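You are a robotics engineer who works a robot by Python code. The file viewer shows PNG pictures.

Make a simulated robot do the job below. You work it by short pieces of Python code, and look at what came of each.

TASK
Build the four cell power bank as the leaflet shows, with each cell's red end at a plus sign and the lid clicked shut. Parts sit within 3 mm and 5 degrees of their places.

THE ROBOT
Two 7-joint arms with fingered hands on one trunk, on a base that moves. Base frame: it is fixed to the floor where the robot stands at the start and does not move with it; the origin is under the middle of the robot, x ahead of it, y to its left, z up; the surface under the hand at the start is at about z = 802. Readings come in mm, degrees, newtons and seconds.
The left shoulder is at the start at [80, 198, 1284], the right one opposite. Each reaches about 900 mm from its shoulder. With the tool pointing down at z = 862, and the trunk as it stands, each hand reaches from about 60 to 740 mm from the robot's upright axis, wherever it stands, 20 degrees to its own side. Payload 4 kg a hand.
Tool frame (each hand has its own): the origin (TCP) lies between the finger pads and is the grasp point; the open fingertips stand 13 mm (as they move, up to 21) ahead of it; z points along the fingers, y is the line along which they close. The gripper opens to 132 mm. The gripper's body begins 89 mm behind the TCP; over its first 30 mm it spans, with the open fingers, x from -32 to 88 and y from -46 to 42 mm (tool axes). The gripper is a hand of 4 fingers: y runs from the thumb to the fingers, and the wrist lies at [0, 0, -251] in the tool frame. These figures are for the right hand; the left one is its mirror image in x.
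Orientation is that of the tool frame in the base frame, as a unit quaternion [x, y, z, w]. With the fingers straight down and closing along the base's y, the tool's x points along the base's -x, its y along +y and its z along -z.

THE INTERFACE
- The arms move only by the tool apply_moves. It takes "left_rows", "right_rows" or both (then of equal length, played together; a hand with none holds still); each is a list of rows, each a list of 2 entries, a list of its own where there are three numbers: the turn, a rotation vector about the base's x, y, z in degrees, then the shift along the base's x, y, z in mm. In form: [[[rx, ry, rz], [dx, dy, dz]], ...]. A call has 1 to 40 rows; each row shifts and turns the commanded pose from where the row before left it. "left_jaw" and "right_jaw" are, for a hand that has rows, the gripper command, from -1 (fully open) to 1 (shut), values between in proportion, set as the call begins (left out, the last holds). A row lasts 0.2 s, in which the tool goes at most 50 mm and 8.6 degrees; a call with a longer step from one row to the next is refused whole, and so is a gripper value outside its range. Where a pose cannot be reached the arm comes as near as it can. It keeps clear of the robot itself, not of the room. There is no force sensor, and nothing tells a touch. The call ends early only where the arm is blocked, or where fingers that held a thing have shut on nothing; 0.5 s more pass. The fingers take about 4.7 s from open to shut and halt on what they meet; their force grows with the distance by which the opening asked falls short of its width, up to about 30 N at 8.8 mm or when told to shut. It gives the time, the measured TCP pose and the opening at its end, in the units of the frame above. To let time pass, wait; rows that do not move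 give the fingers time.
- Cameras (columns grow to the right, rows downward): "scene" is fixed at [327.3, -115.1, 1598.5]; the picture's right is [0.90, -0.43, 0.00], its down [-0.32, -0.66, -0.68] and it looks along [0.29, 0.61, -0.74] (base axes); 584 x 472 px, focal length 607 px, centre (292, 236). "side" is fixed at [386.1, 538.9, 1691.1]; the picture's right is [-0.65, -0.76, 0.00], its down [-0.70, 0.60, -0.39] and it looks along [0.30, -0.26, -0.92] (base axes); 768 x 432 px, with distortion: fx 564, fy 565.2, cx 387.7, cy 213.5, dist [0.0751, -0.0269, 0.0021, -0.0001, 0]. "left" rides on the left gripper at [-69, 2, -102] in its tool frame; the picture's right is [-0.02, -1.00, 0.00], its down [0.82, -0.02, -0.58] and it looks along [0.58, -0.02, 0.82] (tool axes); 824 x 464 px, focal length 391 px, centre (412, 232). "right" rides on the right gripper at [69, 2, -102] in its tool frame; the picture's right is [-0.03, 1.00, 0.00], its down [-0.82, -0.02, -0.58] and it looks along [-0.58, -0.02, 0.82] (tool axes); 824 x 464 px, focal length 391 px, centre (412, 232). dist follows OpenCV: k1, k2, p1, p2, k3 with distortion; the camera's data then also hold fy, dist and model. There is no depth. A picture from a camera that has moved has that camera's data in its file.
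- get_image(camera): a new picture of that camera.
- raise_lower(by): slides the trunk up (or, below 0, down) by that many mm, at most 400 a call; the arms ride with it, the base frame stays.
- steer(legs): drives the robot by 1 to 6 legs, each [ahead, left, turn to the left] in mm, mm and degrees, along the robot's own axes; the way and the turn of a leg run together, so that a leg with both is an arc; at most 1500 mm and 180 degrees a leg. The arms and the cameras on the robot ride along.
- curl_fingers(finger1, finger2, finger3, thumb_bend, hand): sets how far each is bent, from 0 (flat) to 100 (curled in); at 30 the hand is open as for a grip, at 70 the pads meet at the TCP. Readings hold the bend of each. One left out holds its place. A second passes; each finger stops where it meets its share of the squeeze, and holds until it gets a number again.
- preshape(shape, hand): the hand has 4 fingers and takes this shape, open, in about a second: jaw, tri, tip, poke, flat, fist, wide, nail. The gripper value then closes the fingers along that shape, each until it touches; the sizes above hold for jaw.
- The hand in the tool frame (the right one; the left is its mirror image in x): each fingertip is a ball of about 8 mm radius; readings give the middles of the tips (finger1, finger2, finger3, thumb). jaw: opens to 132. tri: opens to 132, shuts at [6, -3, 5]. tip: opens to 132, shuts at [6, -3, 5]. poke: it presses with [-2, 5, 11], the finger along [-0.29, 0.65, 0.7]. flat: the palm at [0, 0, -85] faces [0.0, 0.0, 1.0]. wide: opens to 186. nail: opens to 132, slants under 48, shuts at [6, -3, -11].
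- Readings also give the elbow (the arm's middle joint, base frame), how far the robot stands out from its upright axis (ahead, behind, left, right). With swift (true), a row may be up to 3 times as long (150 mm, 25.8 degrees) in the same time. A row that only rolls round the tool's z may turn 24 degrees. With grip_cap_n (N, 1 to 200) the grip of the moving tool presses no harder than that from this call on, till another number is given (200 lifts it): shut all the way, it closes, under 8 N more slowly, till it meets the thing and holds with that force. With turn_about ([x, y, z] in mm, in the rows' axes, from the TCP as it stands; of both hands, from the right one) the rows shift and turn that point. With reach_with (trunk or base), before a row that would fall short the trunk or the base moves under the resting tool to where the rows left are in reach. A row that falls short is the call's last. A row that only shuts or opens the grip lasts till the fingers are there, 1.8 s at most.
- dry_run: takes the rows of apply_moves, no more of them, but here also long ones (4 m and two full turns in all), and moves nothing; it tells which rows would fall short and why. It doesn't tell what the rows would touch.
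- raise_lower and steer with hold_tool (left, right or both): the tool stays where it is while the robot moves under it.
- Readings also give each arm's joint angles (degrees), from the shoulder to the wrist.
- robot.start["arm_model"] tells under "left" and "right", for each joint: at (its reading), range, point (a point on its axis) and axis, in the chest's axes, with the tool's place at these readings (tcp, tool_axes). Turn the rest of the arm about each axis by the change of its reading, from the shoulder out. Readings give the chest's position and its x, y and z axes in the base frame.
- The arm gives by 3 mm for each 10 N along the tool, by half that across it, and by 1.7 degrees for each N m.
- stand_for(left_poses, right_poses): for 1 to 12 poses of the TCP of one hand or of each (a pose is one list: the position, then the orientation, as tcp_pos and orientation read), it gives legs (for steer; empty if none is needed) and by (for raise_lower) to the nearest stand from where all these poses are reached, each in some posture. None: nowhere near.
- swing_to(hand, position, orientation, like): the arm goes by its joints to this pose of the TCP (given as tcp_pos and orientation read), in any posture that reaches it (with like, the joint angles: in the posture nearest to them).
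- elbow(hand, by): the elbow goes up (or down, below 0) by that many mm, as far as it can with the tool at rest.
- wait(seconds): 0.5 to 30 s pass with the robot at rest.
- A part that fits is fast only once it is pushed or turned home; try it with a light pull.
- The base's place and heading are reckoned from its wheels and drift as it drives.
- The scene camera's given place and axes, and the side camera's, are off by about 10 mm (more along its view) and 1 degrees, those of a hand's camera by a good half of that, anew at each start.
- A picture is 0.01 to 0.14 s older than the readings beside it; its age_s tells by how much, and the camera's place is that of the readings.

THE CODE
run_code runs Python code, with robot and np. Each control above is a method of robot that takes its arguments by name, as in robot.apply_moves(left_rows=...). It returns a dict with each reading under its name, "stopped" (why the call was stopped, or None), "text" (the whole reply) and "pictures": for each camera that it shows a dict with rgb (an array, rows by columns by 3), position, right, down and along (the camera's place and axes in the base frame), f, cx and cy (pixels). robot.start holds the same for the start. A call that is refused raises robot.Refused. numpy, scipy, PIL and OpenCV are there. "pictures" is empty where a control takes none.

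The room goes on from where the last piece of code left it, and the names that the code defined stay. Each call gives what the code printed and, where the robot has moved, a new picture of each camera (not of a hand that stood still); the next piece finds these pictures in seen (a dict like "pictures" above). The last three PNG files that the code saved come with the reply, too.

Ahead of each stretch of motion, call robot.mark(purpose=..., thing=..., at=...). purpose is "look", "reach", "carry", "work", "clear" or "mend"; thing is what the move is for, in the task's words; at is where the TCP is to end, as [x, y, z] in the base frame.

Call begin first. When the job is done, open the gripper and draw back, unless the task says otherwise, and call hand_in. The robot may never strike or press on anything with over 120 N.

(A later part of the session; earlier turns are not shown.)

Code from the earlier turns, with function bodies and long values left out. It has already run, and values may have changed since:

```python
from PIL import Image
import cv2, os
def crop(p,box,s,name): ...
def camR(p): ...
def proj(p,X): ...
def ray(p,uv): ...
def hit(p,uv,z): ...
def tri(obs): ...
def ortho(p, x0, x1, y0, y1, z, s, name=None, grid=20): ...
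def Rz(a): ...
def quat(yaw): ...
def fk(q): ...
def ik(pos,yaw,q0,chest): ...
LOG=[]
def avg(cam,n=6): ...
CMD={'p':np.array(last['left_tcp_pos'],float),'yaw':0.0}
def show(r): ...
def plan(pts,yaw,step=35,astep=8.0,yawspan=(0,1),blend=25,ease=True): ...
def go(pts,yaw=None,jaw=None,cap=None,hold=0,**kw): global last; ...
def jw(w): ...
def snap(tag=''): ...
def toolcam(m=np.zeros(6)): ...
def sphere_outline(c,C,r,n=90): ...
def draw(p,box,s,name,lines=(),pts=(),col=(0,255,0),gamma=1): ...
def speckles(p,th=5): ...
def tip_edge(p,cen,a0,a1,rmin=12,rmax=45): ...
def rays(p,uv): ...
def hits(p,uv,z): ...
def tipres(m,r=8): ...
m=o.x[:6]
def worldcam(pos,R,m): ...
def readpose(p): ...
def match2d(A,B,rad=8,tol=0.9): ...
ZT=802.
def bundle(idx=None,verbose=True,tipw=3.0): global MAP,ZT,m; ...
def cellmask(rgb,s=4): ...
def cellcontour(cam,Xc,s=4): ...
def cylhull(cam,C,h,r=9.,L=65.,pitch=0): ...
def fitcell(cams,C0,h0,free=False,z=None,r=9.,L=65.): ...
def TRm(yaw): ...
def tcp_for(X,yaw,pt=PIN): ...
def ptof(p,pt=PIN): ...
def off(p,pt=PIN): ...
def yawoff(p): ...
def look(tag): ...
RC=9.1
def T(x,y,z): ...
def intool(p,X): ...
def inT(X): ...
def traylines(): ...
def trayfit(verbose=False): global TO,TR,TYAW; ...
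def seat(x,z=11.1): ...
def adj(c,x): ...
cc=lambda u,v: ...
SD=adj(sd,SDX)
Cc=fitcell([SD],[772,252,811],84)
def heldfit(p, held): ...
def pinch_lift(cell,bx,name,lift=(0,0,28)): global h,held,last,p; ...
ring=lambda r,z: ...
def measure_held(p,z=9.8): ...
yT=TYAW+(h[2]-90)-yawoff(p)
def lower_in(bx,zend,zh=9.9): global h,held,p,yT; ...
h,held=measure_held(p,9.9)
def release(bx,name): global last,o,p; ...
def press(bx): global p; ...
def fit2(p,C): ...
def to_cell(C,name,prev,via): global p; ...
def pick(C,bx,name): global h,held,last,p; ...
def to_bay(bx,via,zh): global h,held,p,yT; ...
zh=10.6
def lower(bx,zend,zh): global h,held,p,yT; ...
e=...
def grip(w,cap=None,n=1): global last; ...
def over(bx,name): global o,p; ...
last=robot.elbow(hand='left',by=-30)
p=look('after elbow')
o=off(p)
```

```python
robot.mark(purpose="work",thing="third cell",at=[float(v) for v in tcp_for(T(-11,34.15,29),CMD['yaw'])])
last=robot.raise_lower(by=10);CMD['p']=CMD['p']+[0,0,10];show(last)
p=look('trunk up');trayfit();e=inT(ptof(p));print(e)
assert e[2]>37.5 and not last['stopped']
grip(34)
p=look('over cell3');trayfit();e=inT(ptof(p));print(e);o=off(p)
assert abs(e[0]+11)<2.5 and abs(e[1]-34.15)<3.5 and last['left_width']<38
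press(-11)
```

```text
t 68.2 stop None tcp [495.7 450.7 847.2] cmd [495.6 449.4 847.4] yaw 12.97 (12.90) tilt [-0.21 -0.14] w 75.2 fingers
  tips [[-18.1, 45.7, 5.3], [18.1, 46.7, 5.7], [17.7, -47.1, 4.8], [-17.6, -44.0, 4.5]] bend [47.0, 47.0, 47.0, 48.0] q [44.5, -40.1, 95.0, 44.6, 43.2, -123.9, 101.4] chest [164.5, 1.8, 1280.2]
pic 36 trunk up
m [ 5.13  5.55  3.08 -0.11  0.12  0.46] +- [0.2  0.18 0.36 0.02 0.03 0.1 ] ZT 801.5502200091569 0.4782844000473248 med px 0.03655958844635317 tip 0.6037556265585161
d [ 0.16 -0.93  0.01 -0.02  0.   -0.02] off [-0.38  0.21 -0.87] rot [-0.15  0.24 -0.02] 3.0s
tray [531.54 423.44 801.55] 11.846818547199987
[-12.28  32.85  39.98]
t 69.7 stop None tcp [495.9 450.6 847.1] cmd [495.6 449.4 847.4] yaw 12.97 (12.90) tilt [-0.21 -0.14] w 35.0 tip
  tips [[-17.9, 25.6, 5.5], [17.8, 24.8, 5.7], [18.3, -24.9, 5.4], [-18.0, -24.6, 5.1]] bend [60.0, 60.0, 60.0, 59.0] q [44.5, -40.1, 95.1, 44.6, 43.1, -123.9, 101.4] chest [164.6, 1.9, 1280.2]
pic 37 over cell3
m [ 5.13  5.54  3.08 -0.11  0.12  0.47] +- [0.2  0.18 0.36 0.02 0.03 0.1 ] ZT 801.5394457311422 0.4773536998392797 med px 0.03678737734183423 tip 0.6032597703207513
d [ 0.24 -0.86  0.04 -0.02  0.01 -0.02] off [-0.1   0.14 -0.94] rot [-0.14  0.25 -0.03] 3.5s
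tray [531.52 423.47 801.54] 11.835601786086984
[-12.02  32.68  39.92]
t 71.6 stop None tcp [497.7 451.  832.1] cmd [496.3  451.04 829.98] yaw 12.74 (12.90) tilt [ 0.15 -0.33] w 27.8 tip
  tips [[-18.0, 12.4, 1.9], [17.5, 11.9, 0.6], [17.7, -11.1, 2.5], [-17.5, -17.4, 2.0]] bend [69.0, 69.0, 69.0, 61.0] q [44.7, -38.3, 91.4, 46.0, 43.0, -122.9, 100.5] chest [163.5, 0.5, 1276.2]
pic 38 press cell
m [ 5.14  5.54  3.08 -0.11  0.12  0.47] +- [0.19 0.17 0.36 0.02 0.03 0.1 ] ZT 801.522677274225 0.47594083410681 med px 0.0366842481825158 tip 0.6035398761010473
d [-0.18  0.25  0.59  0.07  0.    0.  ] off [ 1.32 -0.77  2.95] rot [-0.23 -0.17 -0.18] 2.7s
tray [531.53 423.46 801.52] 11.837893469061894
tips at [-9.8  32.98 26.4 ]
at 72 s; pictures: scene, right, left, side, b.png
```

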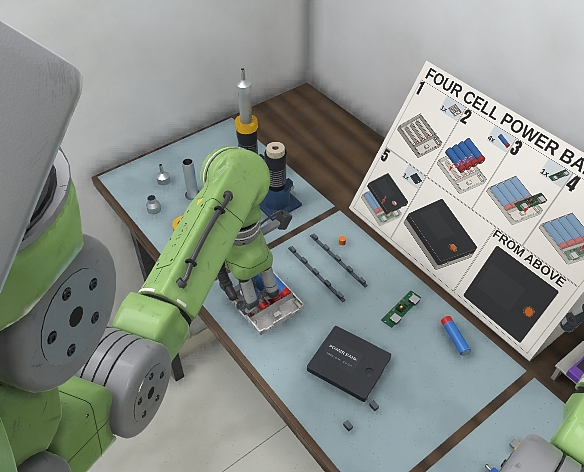

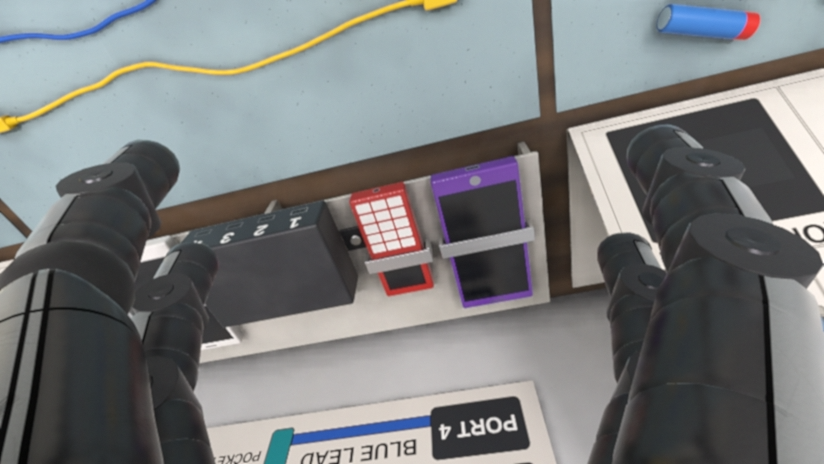

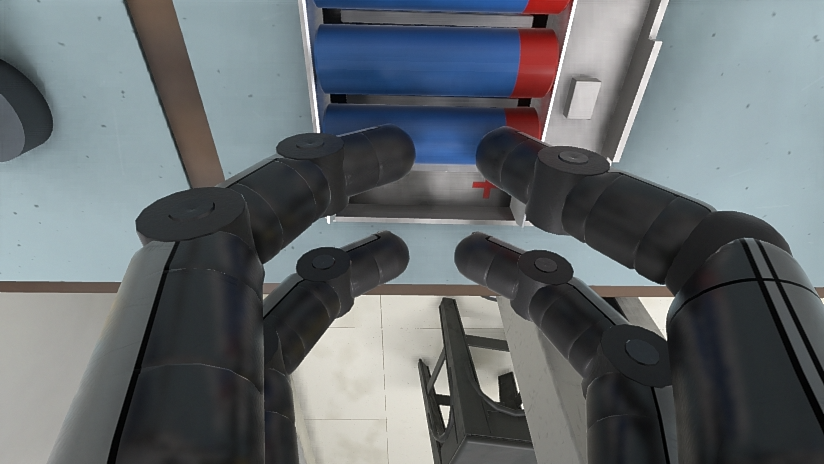

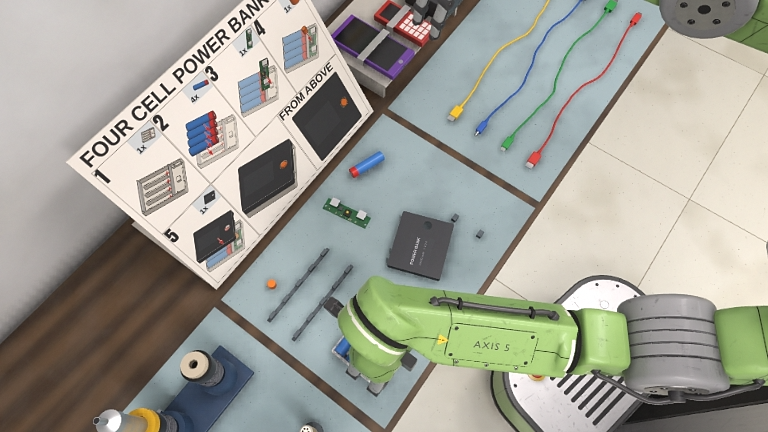

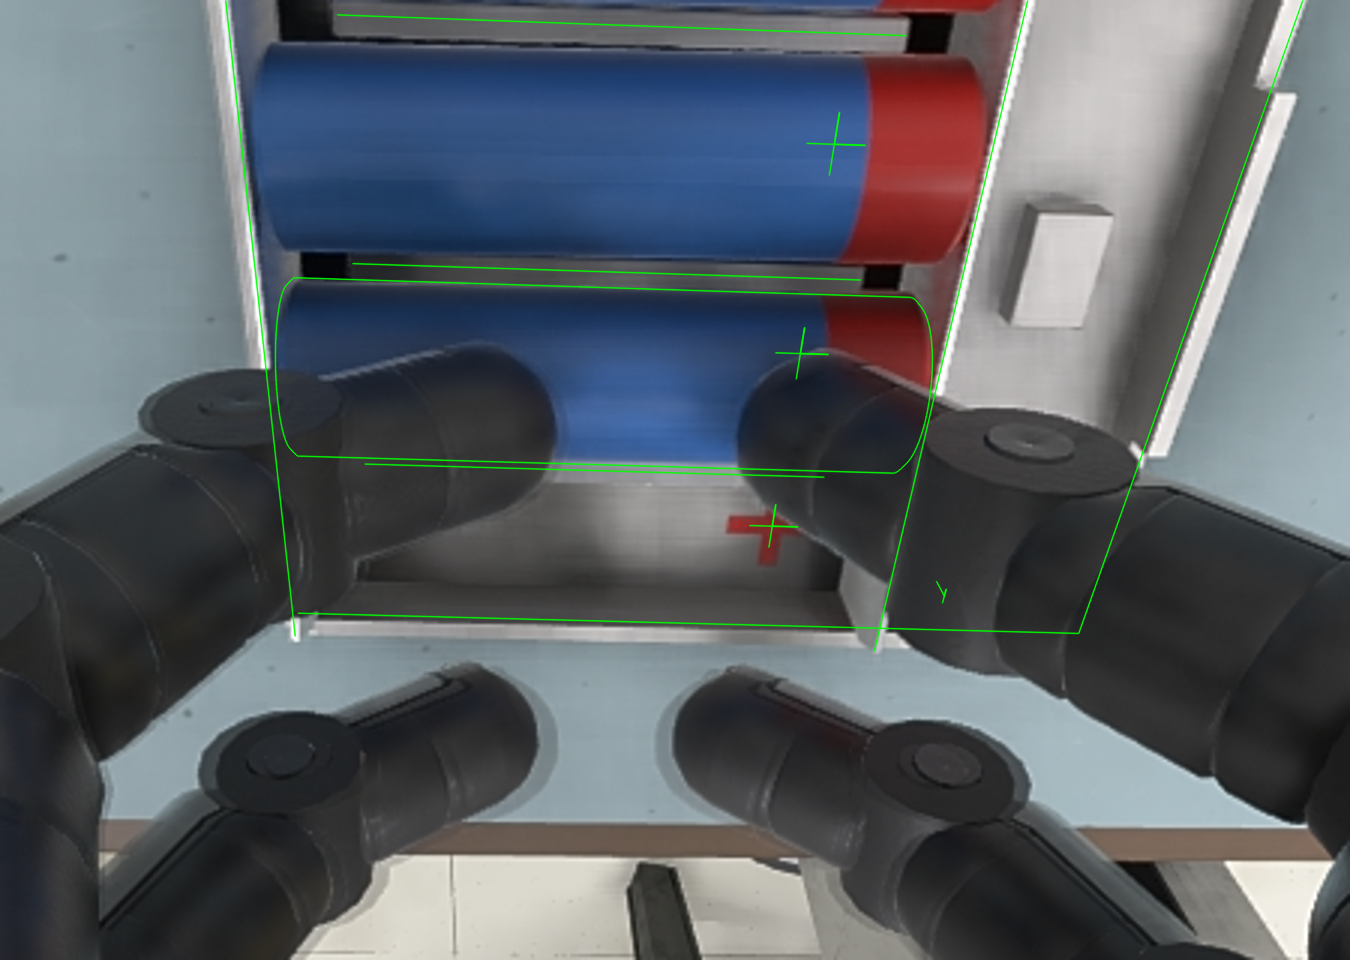

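```python
go(CMD['p']+[-0.6,0.3,-3],step=2)
p=look('press cell3 b');trayfit();print(inT(ptof(p)),[inT(ptof(p,t)) for t in p['tips'][[0,3]]])
def tortho(p,x0,x1,y0,y1,z,s):
    H=int((x1-x0)*s);W=int((y1-y0)*s)
    xs=x1-(np.arange(H)+.5)/s; ys=y1-(np.arange(W)+.5)/s
    X=np.stack(list(np.meshgrid(xs,ys,indexing='ij'))+[np.full((H,W),z)],-1)@TR.T+TO
    uv=proj(p['cam'],X).astype(np.float32)-0.5
    return cv2.remap(p['rgb'],uv[...,0],uv[...,1],cv2.INTER_CUBIC)
Image.fromarray(np.hstack([tortho(LOG[14],33-16,33+16,22,46,11,14),tortho(LOG[27],11-16,11+16,22,46,11,14),tortho(LOG[38],-27,5,22,46,11,14),tortho(p,-27,5,22,46,11,14)])).save('a.png')
```

```text
t 72.5 stop None tcp [496.8 453.1 834.1] cmd [495.7  451.34 826.98] yaw 12.86 (12.90) tilt [0.44 0.17] w 33.0 tip
  tips [[-18.5, 24.5, 3.8], [18.0, 24.6, 5.1], [19.1, -25.0, 4.5], [-17.3, -23.2, 4.9]] bend [60.0, 60.0, 60.0, 60.0] q [45.0, -38.4, 91.4, 46.4, 42.8, -122.6, 100.2] chest [161.6, 1.4, 1276.0]
pic 39 press cell3 b
m [ 5.14  5.55  3.08 -0.11  0.11  0.46] +- [0.19 0.17 0.36 0.02 0.03 0.1 ] ZT 801.4967468113987 0.4746181999774651 med px 0.036617643096979166 tip 0.6040850209516768
d [-0.24  0.77  0.99  0.03 -0.11  0.02] off [0.85 1.86 7.81] rot [ 0.13 -0.6   0.  ] 4.7s
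tray [531.54 423.44 801.5 ] 11.84677757195872
[-10.25  36.1   28.29] [array([-10.21,  60.6 ,  29.49]), array([-10.52,  12.89,  28.38])]
at 73 s; pictures: scene, left, side, a.png
```

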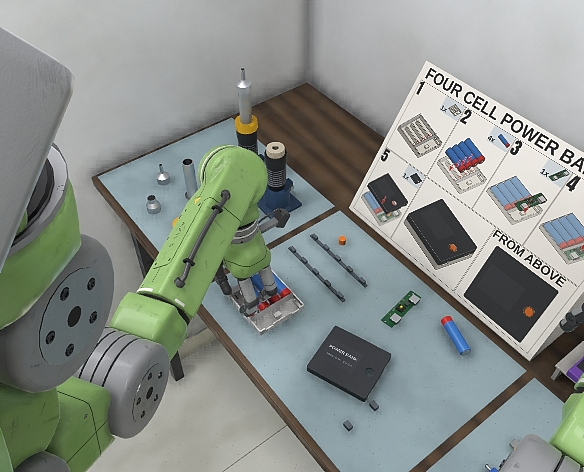

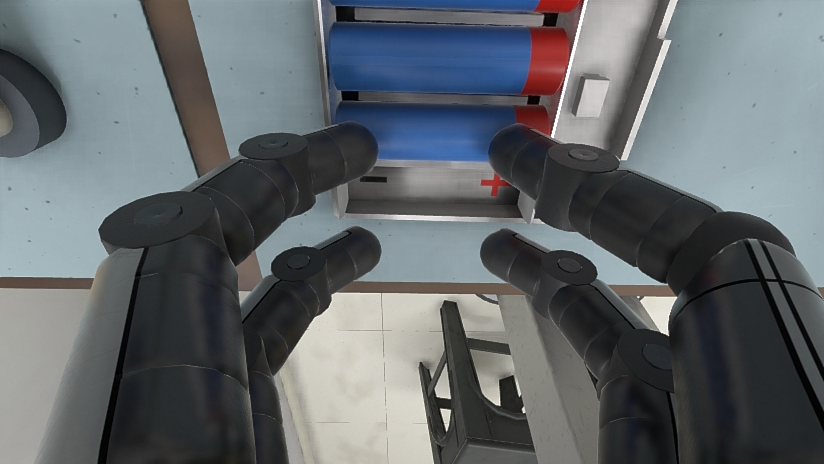

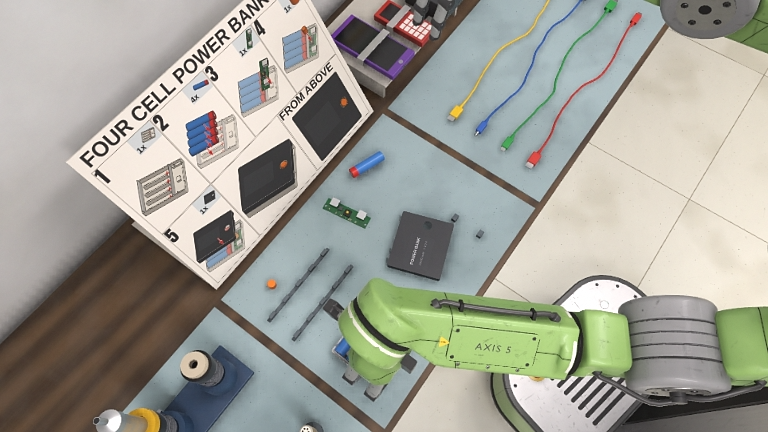

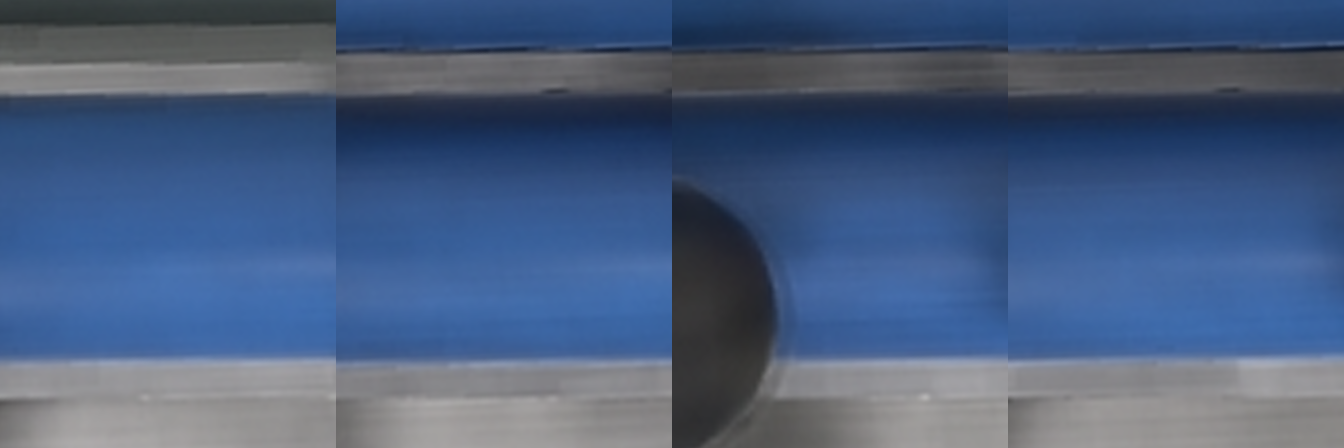

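```python
nL=np.array([0.977,0.214,0]);tL=np.array([-0.214,0.977,0])
b0=hit(SD,(217,289.5),ZT-2);d=ray(SD,(66.5,162));X=SD['position']+d*((b0-SD['position'])@tL)/(d@tL);print('leaflet',b0,X,np.degrees(np.arctan2((X-b0)@nL,X[2]-b0[2])))
Cc=fit2(LOG[31],Cc)
robot.mark(purpose="clear",thing="third cell",at=[float(v) for v in CMD['p']+[0,0,26]])
last=robot.raise_lower(by=26);CMD['p']=CMD['p']+[0,0,26];show(last)
p=look('three seated');trayfit();print(inT(ptof(p)));o=off(p)
y=Cc[1]-90;g=np.r_[Cc[0][:2],ZT+RC+4.8]
pts=[[630,350,878],tcp_for(g+[0,0,24],y)-o]
print(robot.dry_run(left_rows=plan(pts,y,blend=120,step=35))['text'])
```

```text
leaflet [759.24 579.34 799.5 ] [ 939.49  618.82 1020.45] 39.8711099615546
cell [772.76 255.27  84.24] med res 1.63
t 73.6 stop None tcp [495.8 450.6 851.5] cmd [495.7  451.34 852.98] yaw 12.86 (12.90) tilt [-0.21 -0.14] w 35.0 tip
  tips [[-18.4, 26.2, 5.0], [18.0, 24.6, 5.1], [19.1, -25.0, 4.5], [-19.3, -25.9, 4.5]] bend [59.0, 60.0, 60.0, 59.0] q [44.6, -38.2, 90.4, 47.4, 43.3, -124.1, 101.4] chest [163.4, 2.3, 1296.4]
pic 40 three seated
m [ 5.15  5.55  3.08 -0.11  0.11  0.45] +- [0.19 0.17 0.36 0.02 0.03 0.1 ] ZT 801.4962757135132 0.473977310171765 med px 0.03687080551840522 tip 0.6042140289443846
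d [-0.21  0.32  0.27 -0.01 -0.01  0.02] off [-0.71 -0.99 -1.56] rot [-0.17  0.29 -0.02] 3.7s
tray [531.55 423.43 801.5 ] 11.849978346020947
[-12.36  33.64  44.92]
every row is in reach
left fingertips at the last pose, as now bent (base frame): [[776.0, 282.0, 838.0], [740.0, 285.0, 839.0], [735.0, 235.0, 839.0], [772.0, 230.0, 839.0]]
at 74 s; pictures: scene, right, left, side
```

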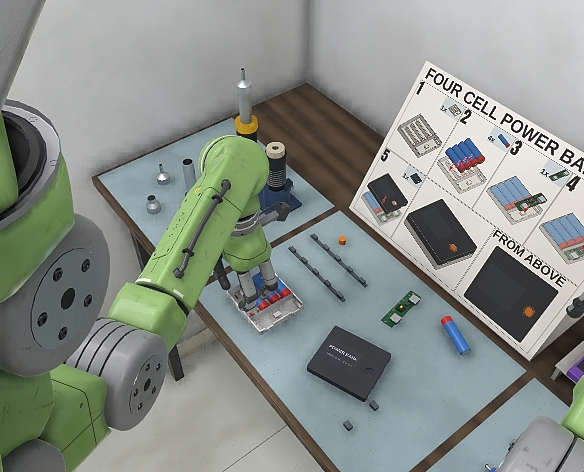

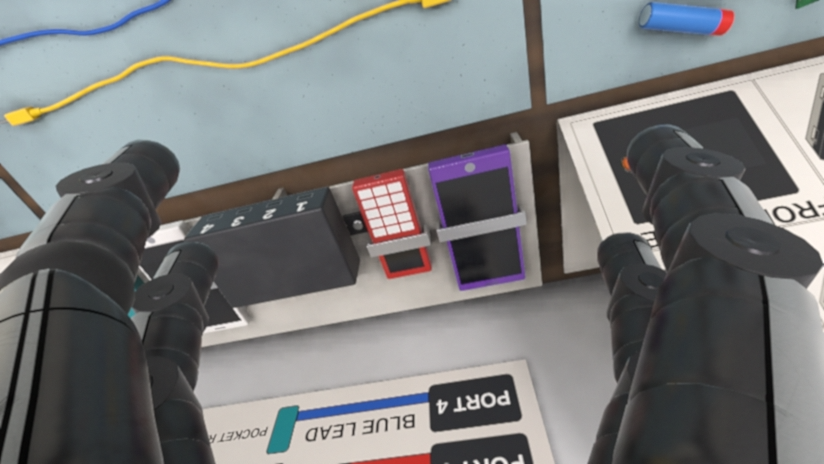

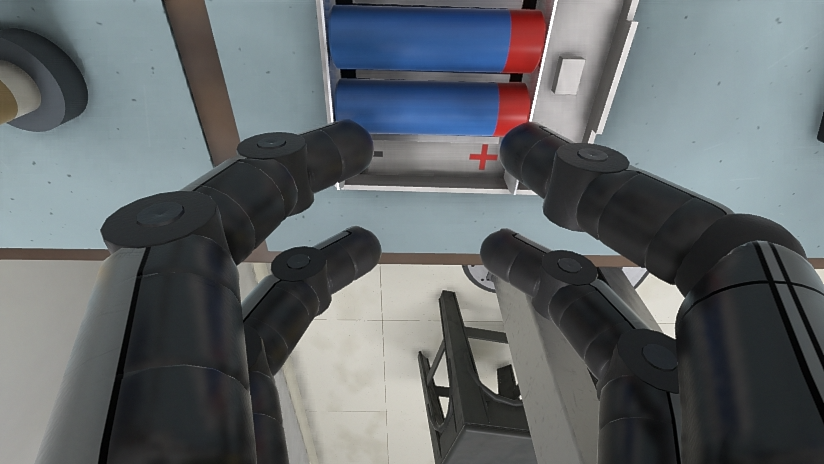

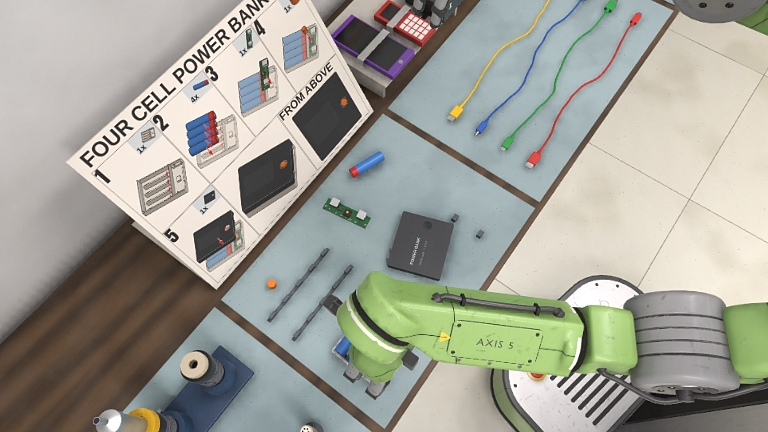

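```python
robot.mark(purpose="reach",thing="fourth cell",at=[float(v) for v in tcp_for(g,y)])
go(pts,yaw=y,jaw=jw(77),blend=120,step=35)
p=look('pre fourth');Cc=fit2(p,Cc);print(ptof(p))
```

```text
t 77.2 stop None tcp [757.6 258.6 844. ] cmd [755.56 258.06 845.96] yaw -5.50 (-5.76) tilt [-0.47 -0.32] w 76.6 tip
  tips [[-18.8, 46.0, 5.3], [18.3, 46.0, 5.3], [17.5, -46.3, 5.6], [-18.7, -46.6, 4.9]] bend [47.0, 47.0, 47.0, 47.0] q [6.5, 13.6, 61.4, 16.9, 37.0, -112.5, 114.7] chest [165.2, 1.9, 1295.5]
pic 41 pre fourth
m [ 5.24  5.56  3.17 -0.11  0.12  0.46] +- [0.18 0.16 0.35 0.02 0.02 0.08] ZT 801.4507948888568 0.4327390527732738 med px 0.037088164785864165 tip 0.6058437045786415
d [-0.73  0.08 -0.07  0.05  0.02 -0.03] off [ 0.69  0.24 -2.22] rot [-0.23  0.42  0.23] 3.7s
cell [771.9  254.31  82.99] med res 0.95
[774.16 256.49 838.74]
at 77 s; pictures: scene, left, side
```

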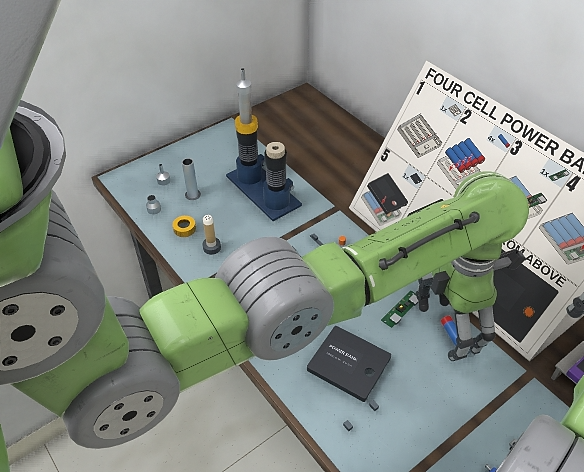

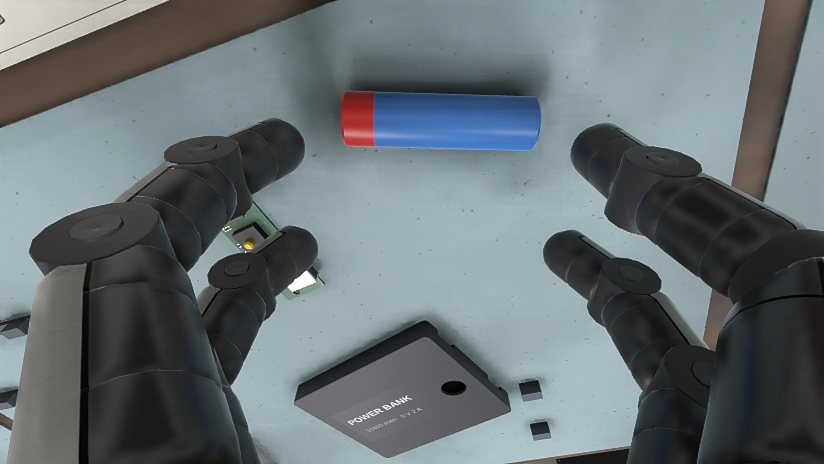

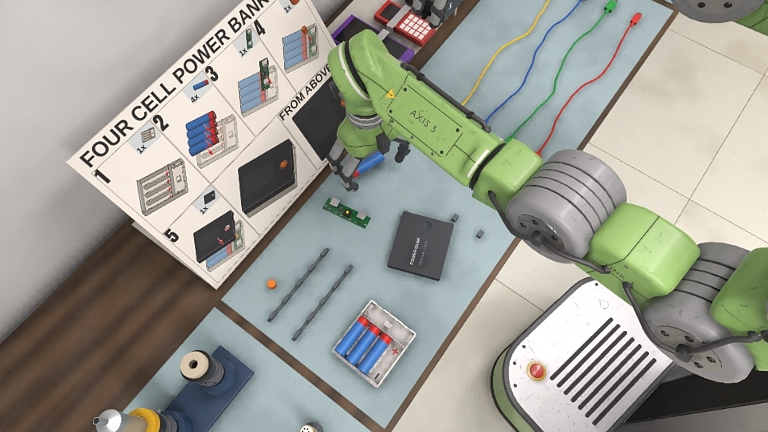

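```python
_cm=cellmask
def cellmask(rgb,s=4):
    a=cv2.resize(np.asarray(rgb).astype(np.float32),None,fx=s,fy=s,interpolation=cv2.INTER_LINEAR)
    R,G,B=a[...,0],a[...,1],a[...,2]
    return _cm(rgb,s)|((B>1.42*G)&(B>1.7*R)&(B-G>16))|((R>1.9*G)&(R>1.7*B)&(R-G>25)&(G-B<15))
Cc=fit2(p,Cc)
draw(p,(320,70,570,180),5,'a.png',[cylhull(p['cam'],*Cc)[0]],gamma=.7);
```

```text
cell [772.27 254.25  83.64] med res 0.16
at 77 s; pictures: a.png
```

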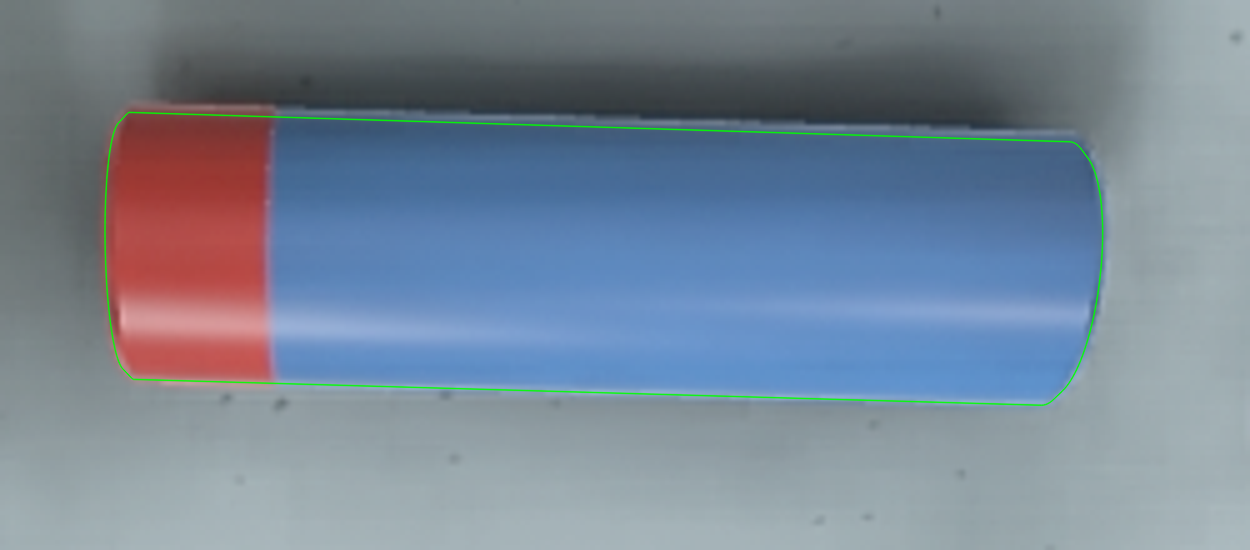

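```python
name='fourth cell'
y=Cc[1]-90-yawoff(p);g=np.r_[Cc[0][:2],ZT+RC+4.6]
go(tcp_for(g,y)-off(p),yaw=y,step=9)
p=look('at '+name);Cc=fit2(p,Cc);e=intool(p,Cc[0]);print('in tool',e)
assert abs(e[0]+18)<1.8 and abs(e[1])<3 and 8<e[2]<11.2
last=robot.curl_fingers(finger1=56,thumb_bend=52,hand='left');show(last)
zh=e[2];p=look('grip '+name);h,held=measure_held(p,zh)
assert last['left_width']<63.5
robot.mark(purpose="carry",thing=name,at=[float(v) for v in tcp_for(T(-33,34.2,19),TYAW-180,held)])
go(CMD['p']+[-4,1,28],step=12)
p=look('lift '+name);h,held=measure_held(p,zh)
trayfit();yT=TYAW-180+(h[2]-90)-0.1
pts=[[630,360,872],tcp_for(T(-33,34.15,36),yT,held)-[0,-0.3,-1.2]]
print(robot.dry_run(left_rows=plan(pts,yT,blend=90,step=25))['text'])
```

```text
t 78.5 stop None tcp [753.1 257.7 820.8] cmd [753.7  256.07 822.37] yaw -6.54 (-6.58) tilt [-0.34  0.13] w 76.6 tip
  tips [[-18.8, 46.0, 5.3], [18.3, 46.0, 5.3], [17.5, -46.3, 5.6], [-18.7, -46.6, 4.9]] bend [47.0, 47.0, 47.0, 47.0] q [6.2, 13.3, 58.4, 17.8, 34.8, -108.8, 112.1] chest [165.0, 1.8, 1295.5]
pic 42 at fourth cell
m [ 5.21  5.55  3.15 -0.11  0.11  0.48] +- [0.17 0.15 0.35 0.02 0.02 0.07] ZT 801.5194476402258 0.4169380685629336 med px 0.03714933282677421 tip 0.6046196784783925
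d [ 0.41 -0.05 -0.03  0.   -0.01  0.05] off [-0.06  0.54 -1.75] rot [0.11 0.28 0.1 ] 3.2s
cell [772.19 254.15  83.64] med res 0.12
in tool [-18.73  -0.33   9.99]
t 79.7 stop None tcp [753.2 257.7 820.8] cmd [753.7  256.07 822.37] yaw -6.54 (-6.58) tilt [-0.34  0.02] w 61.9 fingers
  tips [[-18.0, 39.6, 4.9], [18.3, 46.0, 5.3], [17.5, -46.3, 5.6], [-18.8, -36.7, 4.2]] bend [51.0, 47.0, 47.0, 52.0] q [6.2, 13.3, 58.4, 17.8, 34.8, -108.8, 112.1] chest [165.1, 1.8, 1295.4]
pic 43 grip fourth cell
m [ 5.2   5.53  3.13 -0.11  0.11  0.48] +- [0.16 0.15 0.35 0.02 0.02 0.07] ZT 801.5670621029789 0.40638582507485393 med px 0.03707754940905564 tip 0.6037667425734803
d [ 0.36 -0.1  -0.04  0.04 -0.02  0.04] off [-0.06  0.42 -1.77] rot [0.07 0.28 0.1 ] 2.4s
in hand x,y,h,z [-18.34   1.16  90.49   9.85] 727 0.17
t 81.0 stop None tcp [749.3 256.5 849. ] cmd [749.7  257.07 850.37] yaw -6.54 (-6.58) tilt [-0.34  0.13] w 62.0 fingers
  tips [[-18.0, 41.5, 5.5], [18.3, 46.0, 5.3], [17.5, -46.3, 5.6], [-19.4, -36.1, 4.7]] bend [50.0, 47.0, 47.0, 53.0] q [6.2, 11.2, 64.4, 17.2, 37.2, -113.5, 114.5] chest [165.2, 1.9, 1295.4]
pic 44 lift fourth cell
m [ 5.16  5.52  3.1  -0.11  0.11  0.51] +- [0.16 0.14 0.35 0.02 0.02 0.06] ZT 801.6236196999846 0.39906892916681586 med px 0.03761951082865721 tip 0.6065603042737957
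d [ 0.62  0.56 -0.45  0.02 -0.03 -0.01] off [ 0.57 -0.61 -1.96] rot [0.1  0.3  0.08] 5.1s
in hand x,y,h,z [-18.99   2.12  90.18   9.29] 709 0.17
tray [531.54 423.51 801.62] 11.79037218946051
every row is in reach
left fingertips at the last pose, as now bent (base frame): [[501.0, 413.0, 841.0], [538.0, 416.0, 841.0], [519.0, 506.0, 842.0], [484.0, 489.0, 841.0]]
at 81 s; pictures: scene, left, side
```

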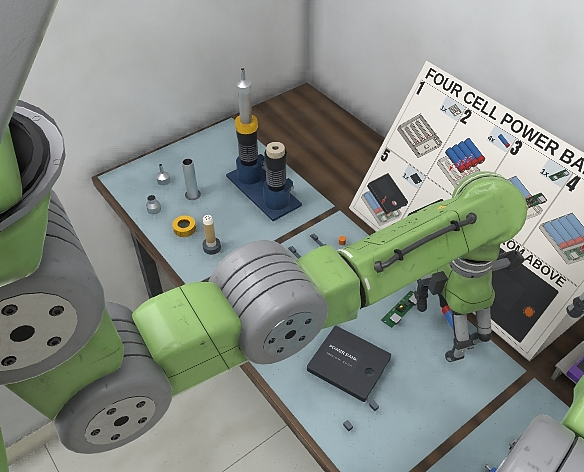

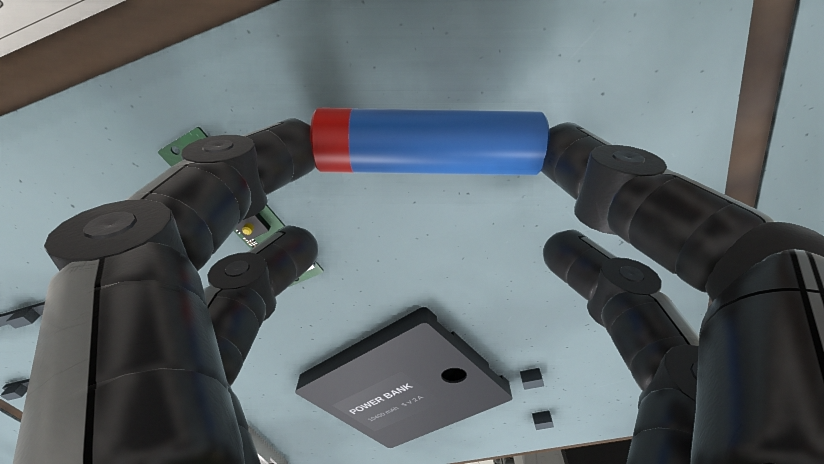

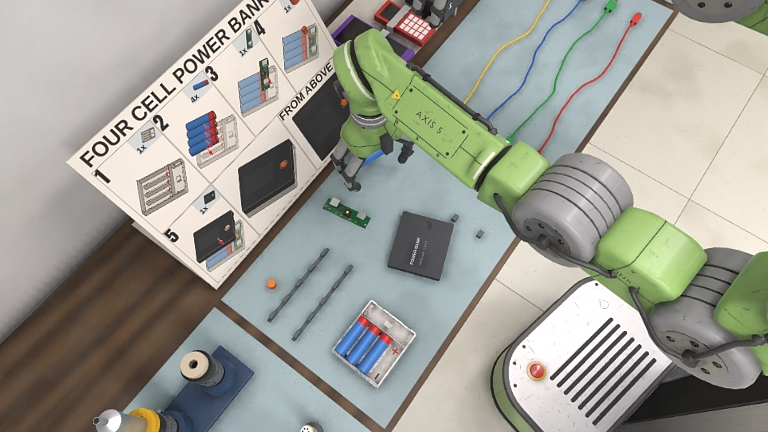

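```python
go(pts,yaw=yT,blend=90,step=25)
p=look('over bay4');trayfit();h,held=measure_held(p,zh)
print('cell in tray frame',inT(ptof(p,held)),'dyaw',CMD['yaw']+180+yawoff(p)-(h[2]-90)-TYAW)
draw(p,(200,40,650,340),3.2,'a.png',[proj(p['cam'],l) for l in traylines()]+[cylhull(toolcam(m),held,h[2],9.1)[0]]);
```

```text
t 85.5 stop None tcp [509.6 458.7 847.5] cmd [510.39 457.04 848.12] yaw -168.07 (-168.13) tilt [ 0.26 -0.32] w 62.0 fingers
  tips [[-18.0, 41.5, 5.5], [18.3, 46.0, 5.3], [17.5, -46.3, 5.6], [-19.4, -36.1, 4.7]] bend [50.0, 47.0, 47.0, 53.0] q [43.9, -24.4, 66.3, 65.6, 52.3, -137.3, -70.1] chest [163.7, 2.2, 1295.9]
pic 45 over bay4
m [ 5.17  5.56  3.1  -0.11  0.11  0.52] +- [0.15 0.14 0.34 0.02 0.02 0.06] ZT 801.6036124605743 0.39071098835977436 med px 0.03787433835963795 tip 0.6112277662637916
d [ 0.26 -0.64 -0.2   0.04  0.09 -0.06] off [-0.41 -0.06 -1.6 ] rot [-0.26 -0.14 -0.01] 4.9s
tray [531.52 423.56 801.6 ] 11.784122717148762
in hand x,y,h,z [-19.34   2.18  90.01   8.94] 513 0.2
cell in tray frame [-33.7   34.34  35.98] dyaw 0.06100773119242042
at 86 s; pictures: scene, left, side, a.png
```

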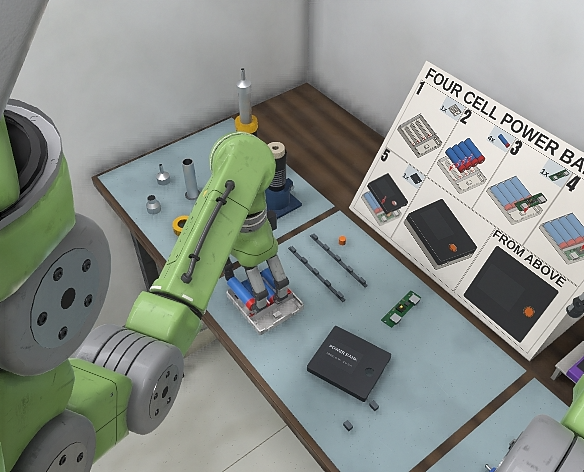

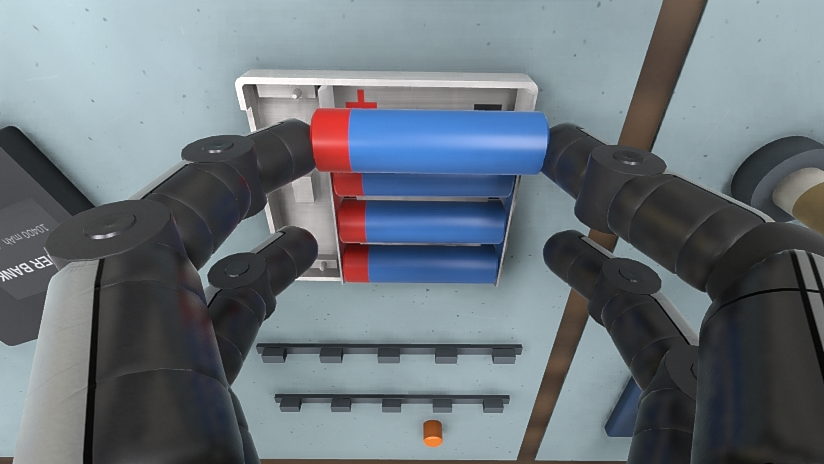

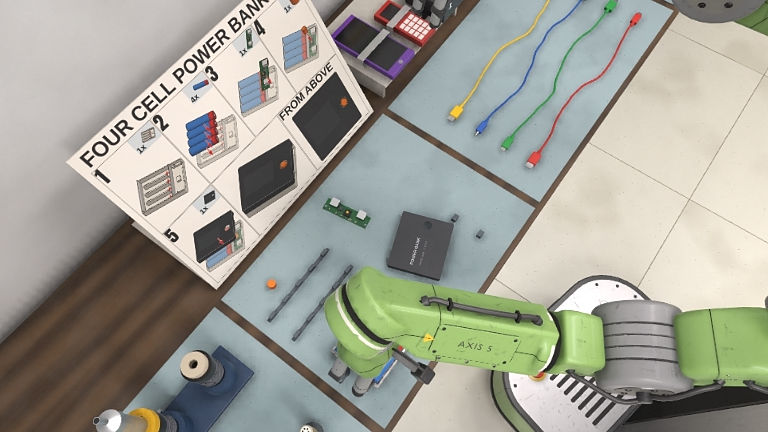

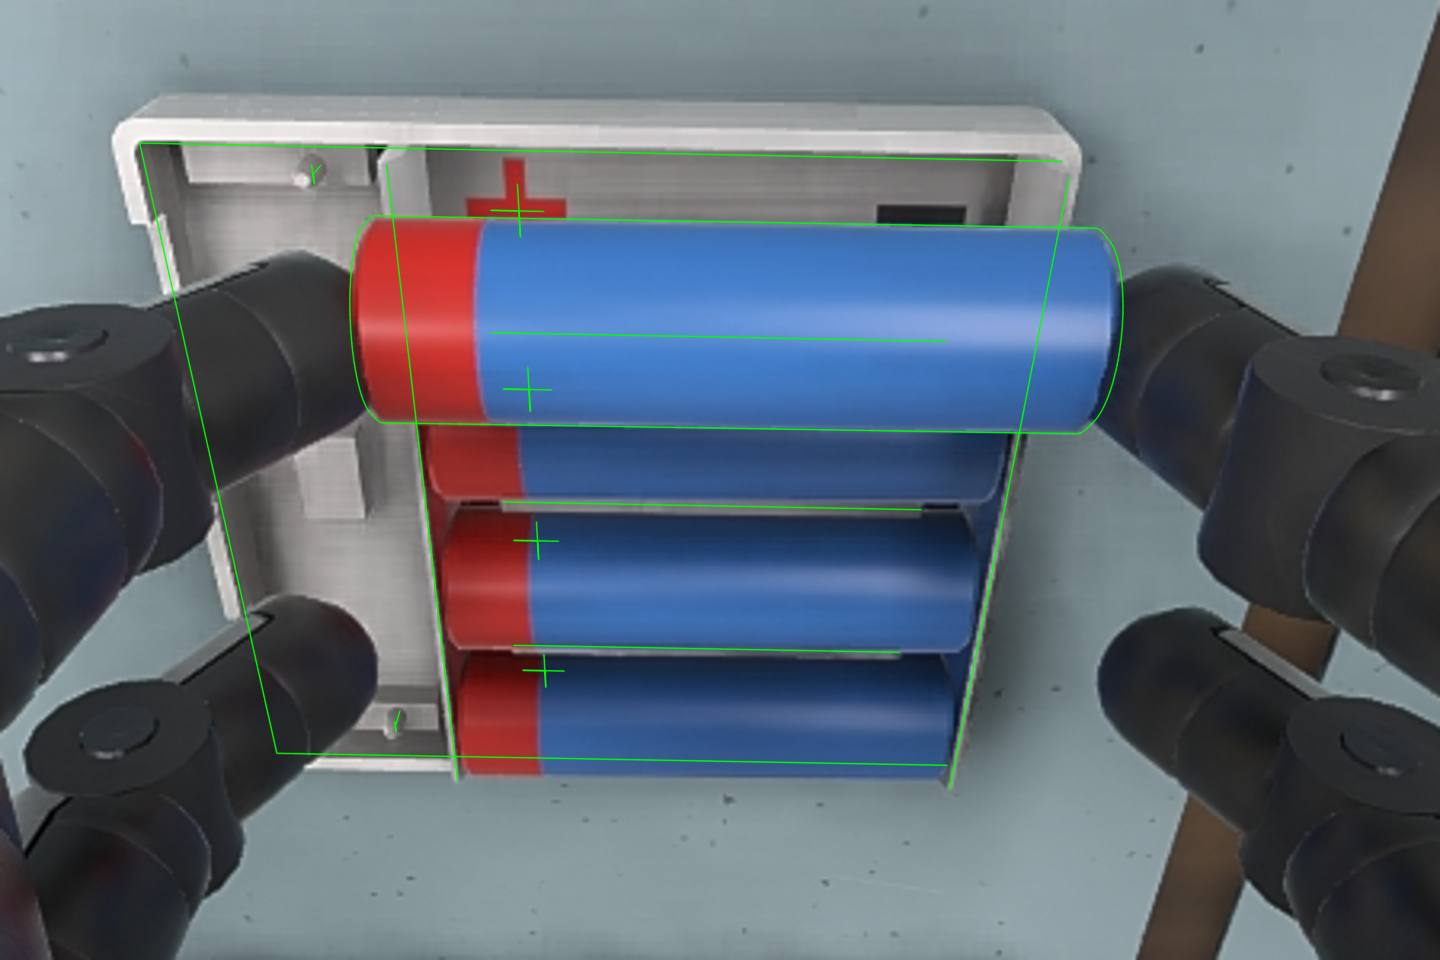

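```python
TSH=np.array([0.1,0.2,-0.1]);trayfit()
held=np.array([-19.0,2.15,9.5])
tg=tcp_for(T(-33,34.15,27),yT,held)-off(p,held);assert np.linalg.norm((tg-CMD['p'])[:2])<2.5
go(tg,step=6)
p=look('mouth4');trayfit();e=inT(ptof(p,held));print(e);assert abs(e[0]+33)<1.6 and abs(e[1]-34.15)<1.3
go(tcp_for(T(-33,34.15,19.3),yT,held)-off(p,held),step=4)
p=look('in4');trayfit();h,held=measure_held(p,zh);e=inT(ptof(p,held));print('cell in tray frame',e)
draw(p,(200,40,650,340),3,'c.png',[proj(p['cam'],l) for l in traylines()]);
if abs(e[0]+33)<1.6 and abs(e[1]-34.15)<1 and e[2]<21:
    e=release(-33,'fourth cell')
```

```text
tray [531.52 423.56 801.6 ] 11.784122717148762
t 86.2 stop None tcp [510.1 457.3 838.6] cmd [510.9  456.63 839.69] yaw -167.83 (-168.13) tilt [ 0.26 -0.32] w 62.0 fingers
  tips [[-18.0, 41.5, 5.5], [18.3, 46.0, 5.3], [17.5, -46.3, 5.6], [-19.4, -36.1, 4.7]] bend [50.0, 47.0, 47.0, 53.0] q [43.9, -23.8, 64.8, 65.7, 51.1, -135.6, -71.0] chest [163.7, 2.2, 1295.9]
pic 46 mouth4
m [ 5.16  5.56  3.08 -0.11  0.11  0.53] +- [0.14 0.13 0.34 0.02 0.02 0.06] ZT 801.6111647870929 0.38473833344745334 med px 0.038018879327238866 tip 0.613523780602893
d [-0.17 -0.32  0.14  0.01  0.09 -0.06] off [-0.34  0.39 -0.98] rot [-0.27 -0.11  0.19] 3.8s
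tray [531.54 423.58 801.61] 11.778563728364636
[-32.86  34.56  27.61]
t 87.3 stop None tcp [511.4 456.3 829.6] cmd [510.84 456.2  831.38] yaw -167.94 (-168.13) tilt [ 0.26 -0.32] w 61.6 fingers
  tips [[-17.6, 40.3, 4.7], [18.3, 46.0, 5.3], [17.5, -46.3, 5.6], [-19.4, -36.1, 4.7]] bend [50.0, 47.0, 47.0, 52.0] q [43.7, -23.4, 63.1, 66.0, 49.8, -133.7, -72.3] chest [163.7, 2.2, 1295.9]
pic 47 in4
m [ 5.15  5.54  3.08 -0.11  0.11  0.52] +- [0.14 0.13 0.34 0.02 0.02 0.06] ZT 801.6335178441153 0.38006919826383834 med px 0.038372949073250284 tip 0.609742421937229
d [-0.25  0.52 -0.03  0.04  0.09 -0.03] off [-0.04  0.01 -1.75] rot [-0.26 -0.13  0.15] 5.1s
tray [531.55 423.55 801.63] 11.7830484471267
in hand x,y,h,z [-19.36   2.02  90.05   8.7 ] 465 0.19
cell in tray frame [-33.15  33.88  19.31]
t 88.2 stop None tcp [511.2 456.1 829.6] cmd [510.84 456.2  831.38] yaw -167.83 (-168.13) tilt [ 0.26 -0.32] w 78.3 fingers
  tips [[-18.5, 47.8, 6.3], [18.3, 46.0, 5.3], [17.5, -46.3, 5.6], [-19.3, -45.1, 5.1]] bend [46.0, 47.0, 47.0, 47.0] q [43.7, -23.5, 63.1, 66.0, 49.8, -133.7, -72.2] chest [163.7, 2.1, 1295.9]
pic 48 released
m [ 5.16  5.53  3.07 -0.11  0.1   0.52] +- [0.14 0.13 0.34 0.02 0.02 0.06] ZT 801.6530737408675 0.37628480222888977 med px 0.03841845389325464 tip 0.6069119643470162
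d [-0.23  0.45 -0.04  0.05  0.11 -0.07] off [-0.18 -0.21 -1.75] rot [-0.25 -0.11  0.19] 4.9s
tray [531.56 423.53 801.65] 11.785539905154085
in hand x,y,h,z [-19.19   1.98  90.17   8.83] 475 0.14
rests at [-33.17  33.76  19.16]
at 88 s; pictures: scene, left, side, c.png, a.png
```

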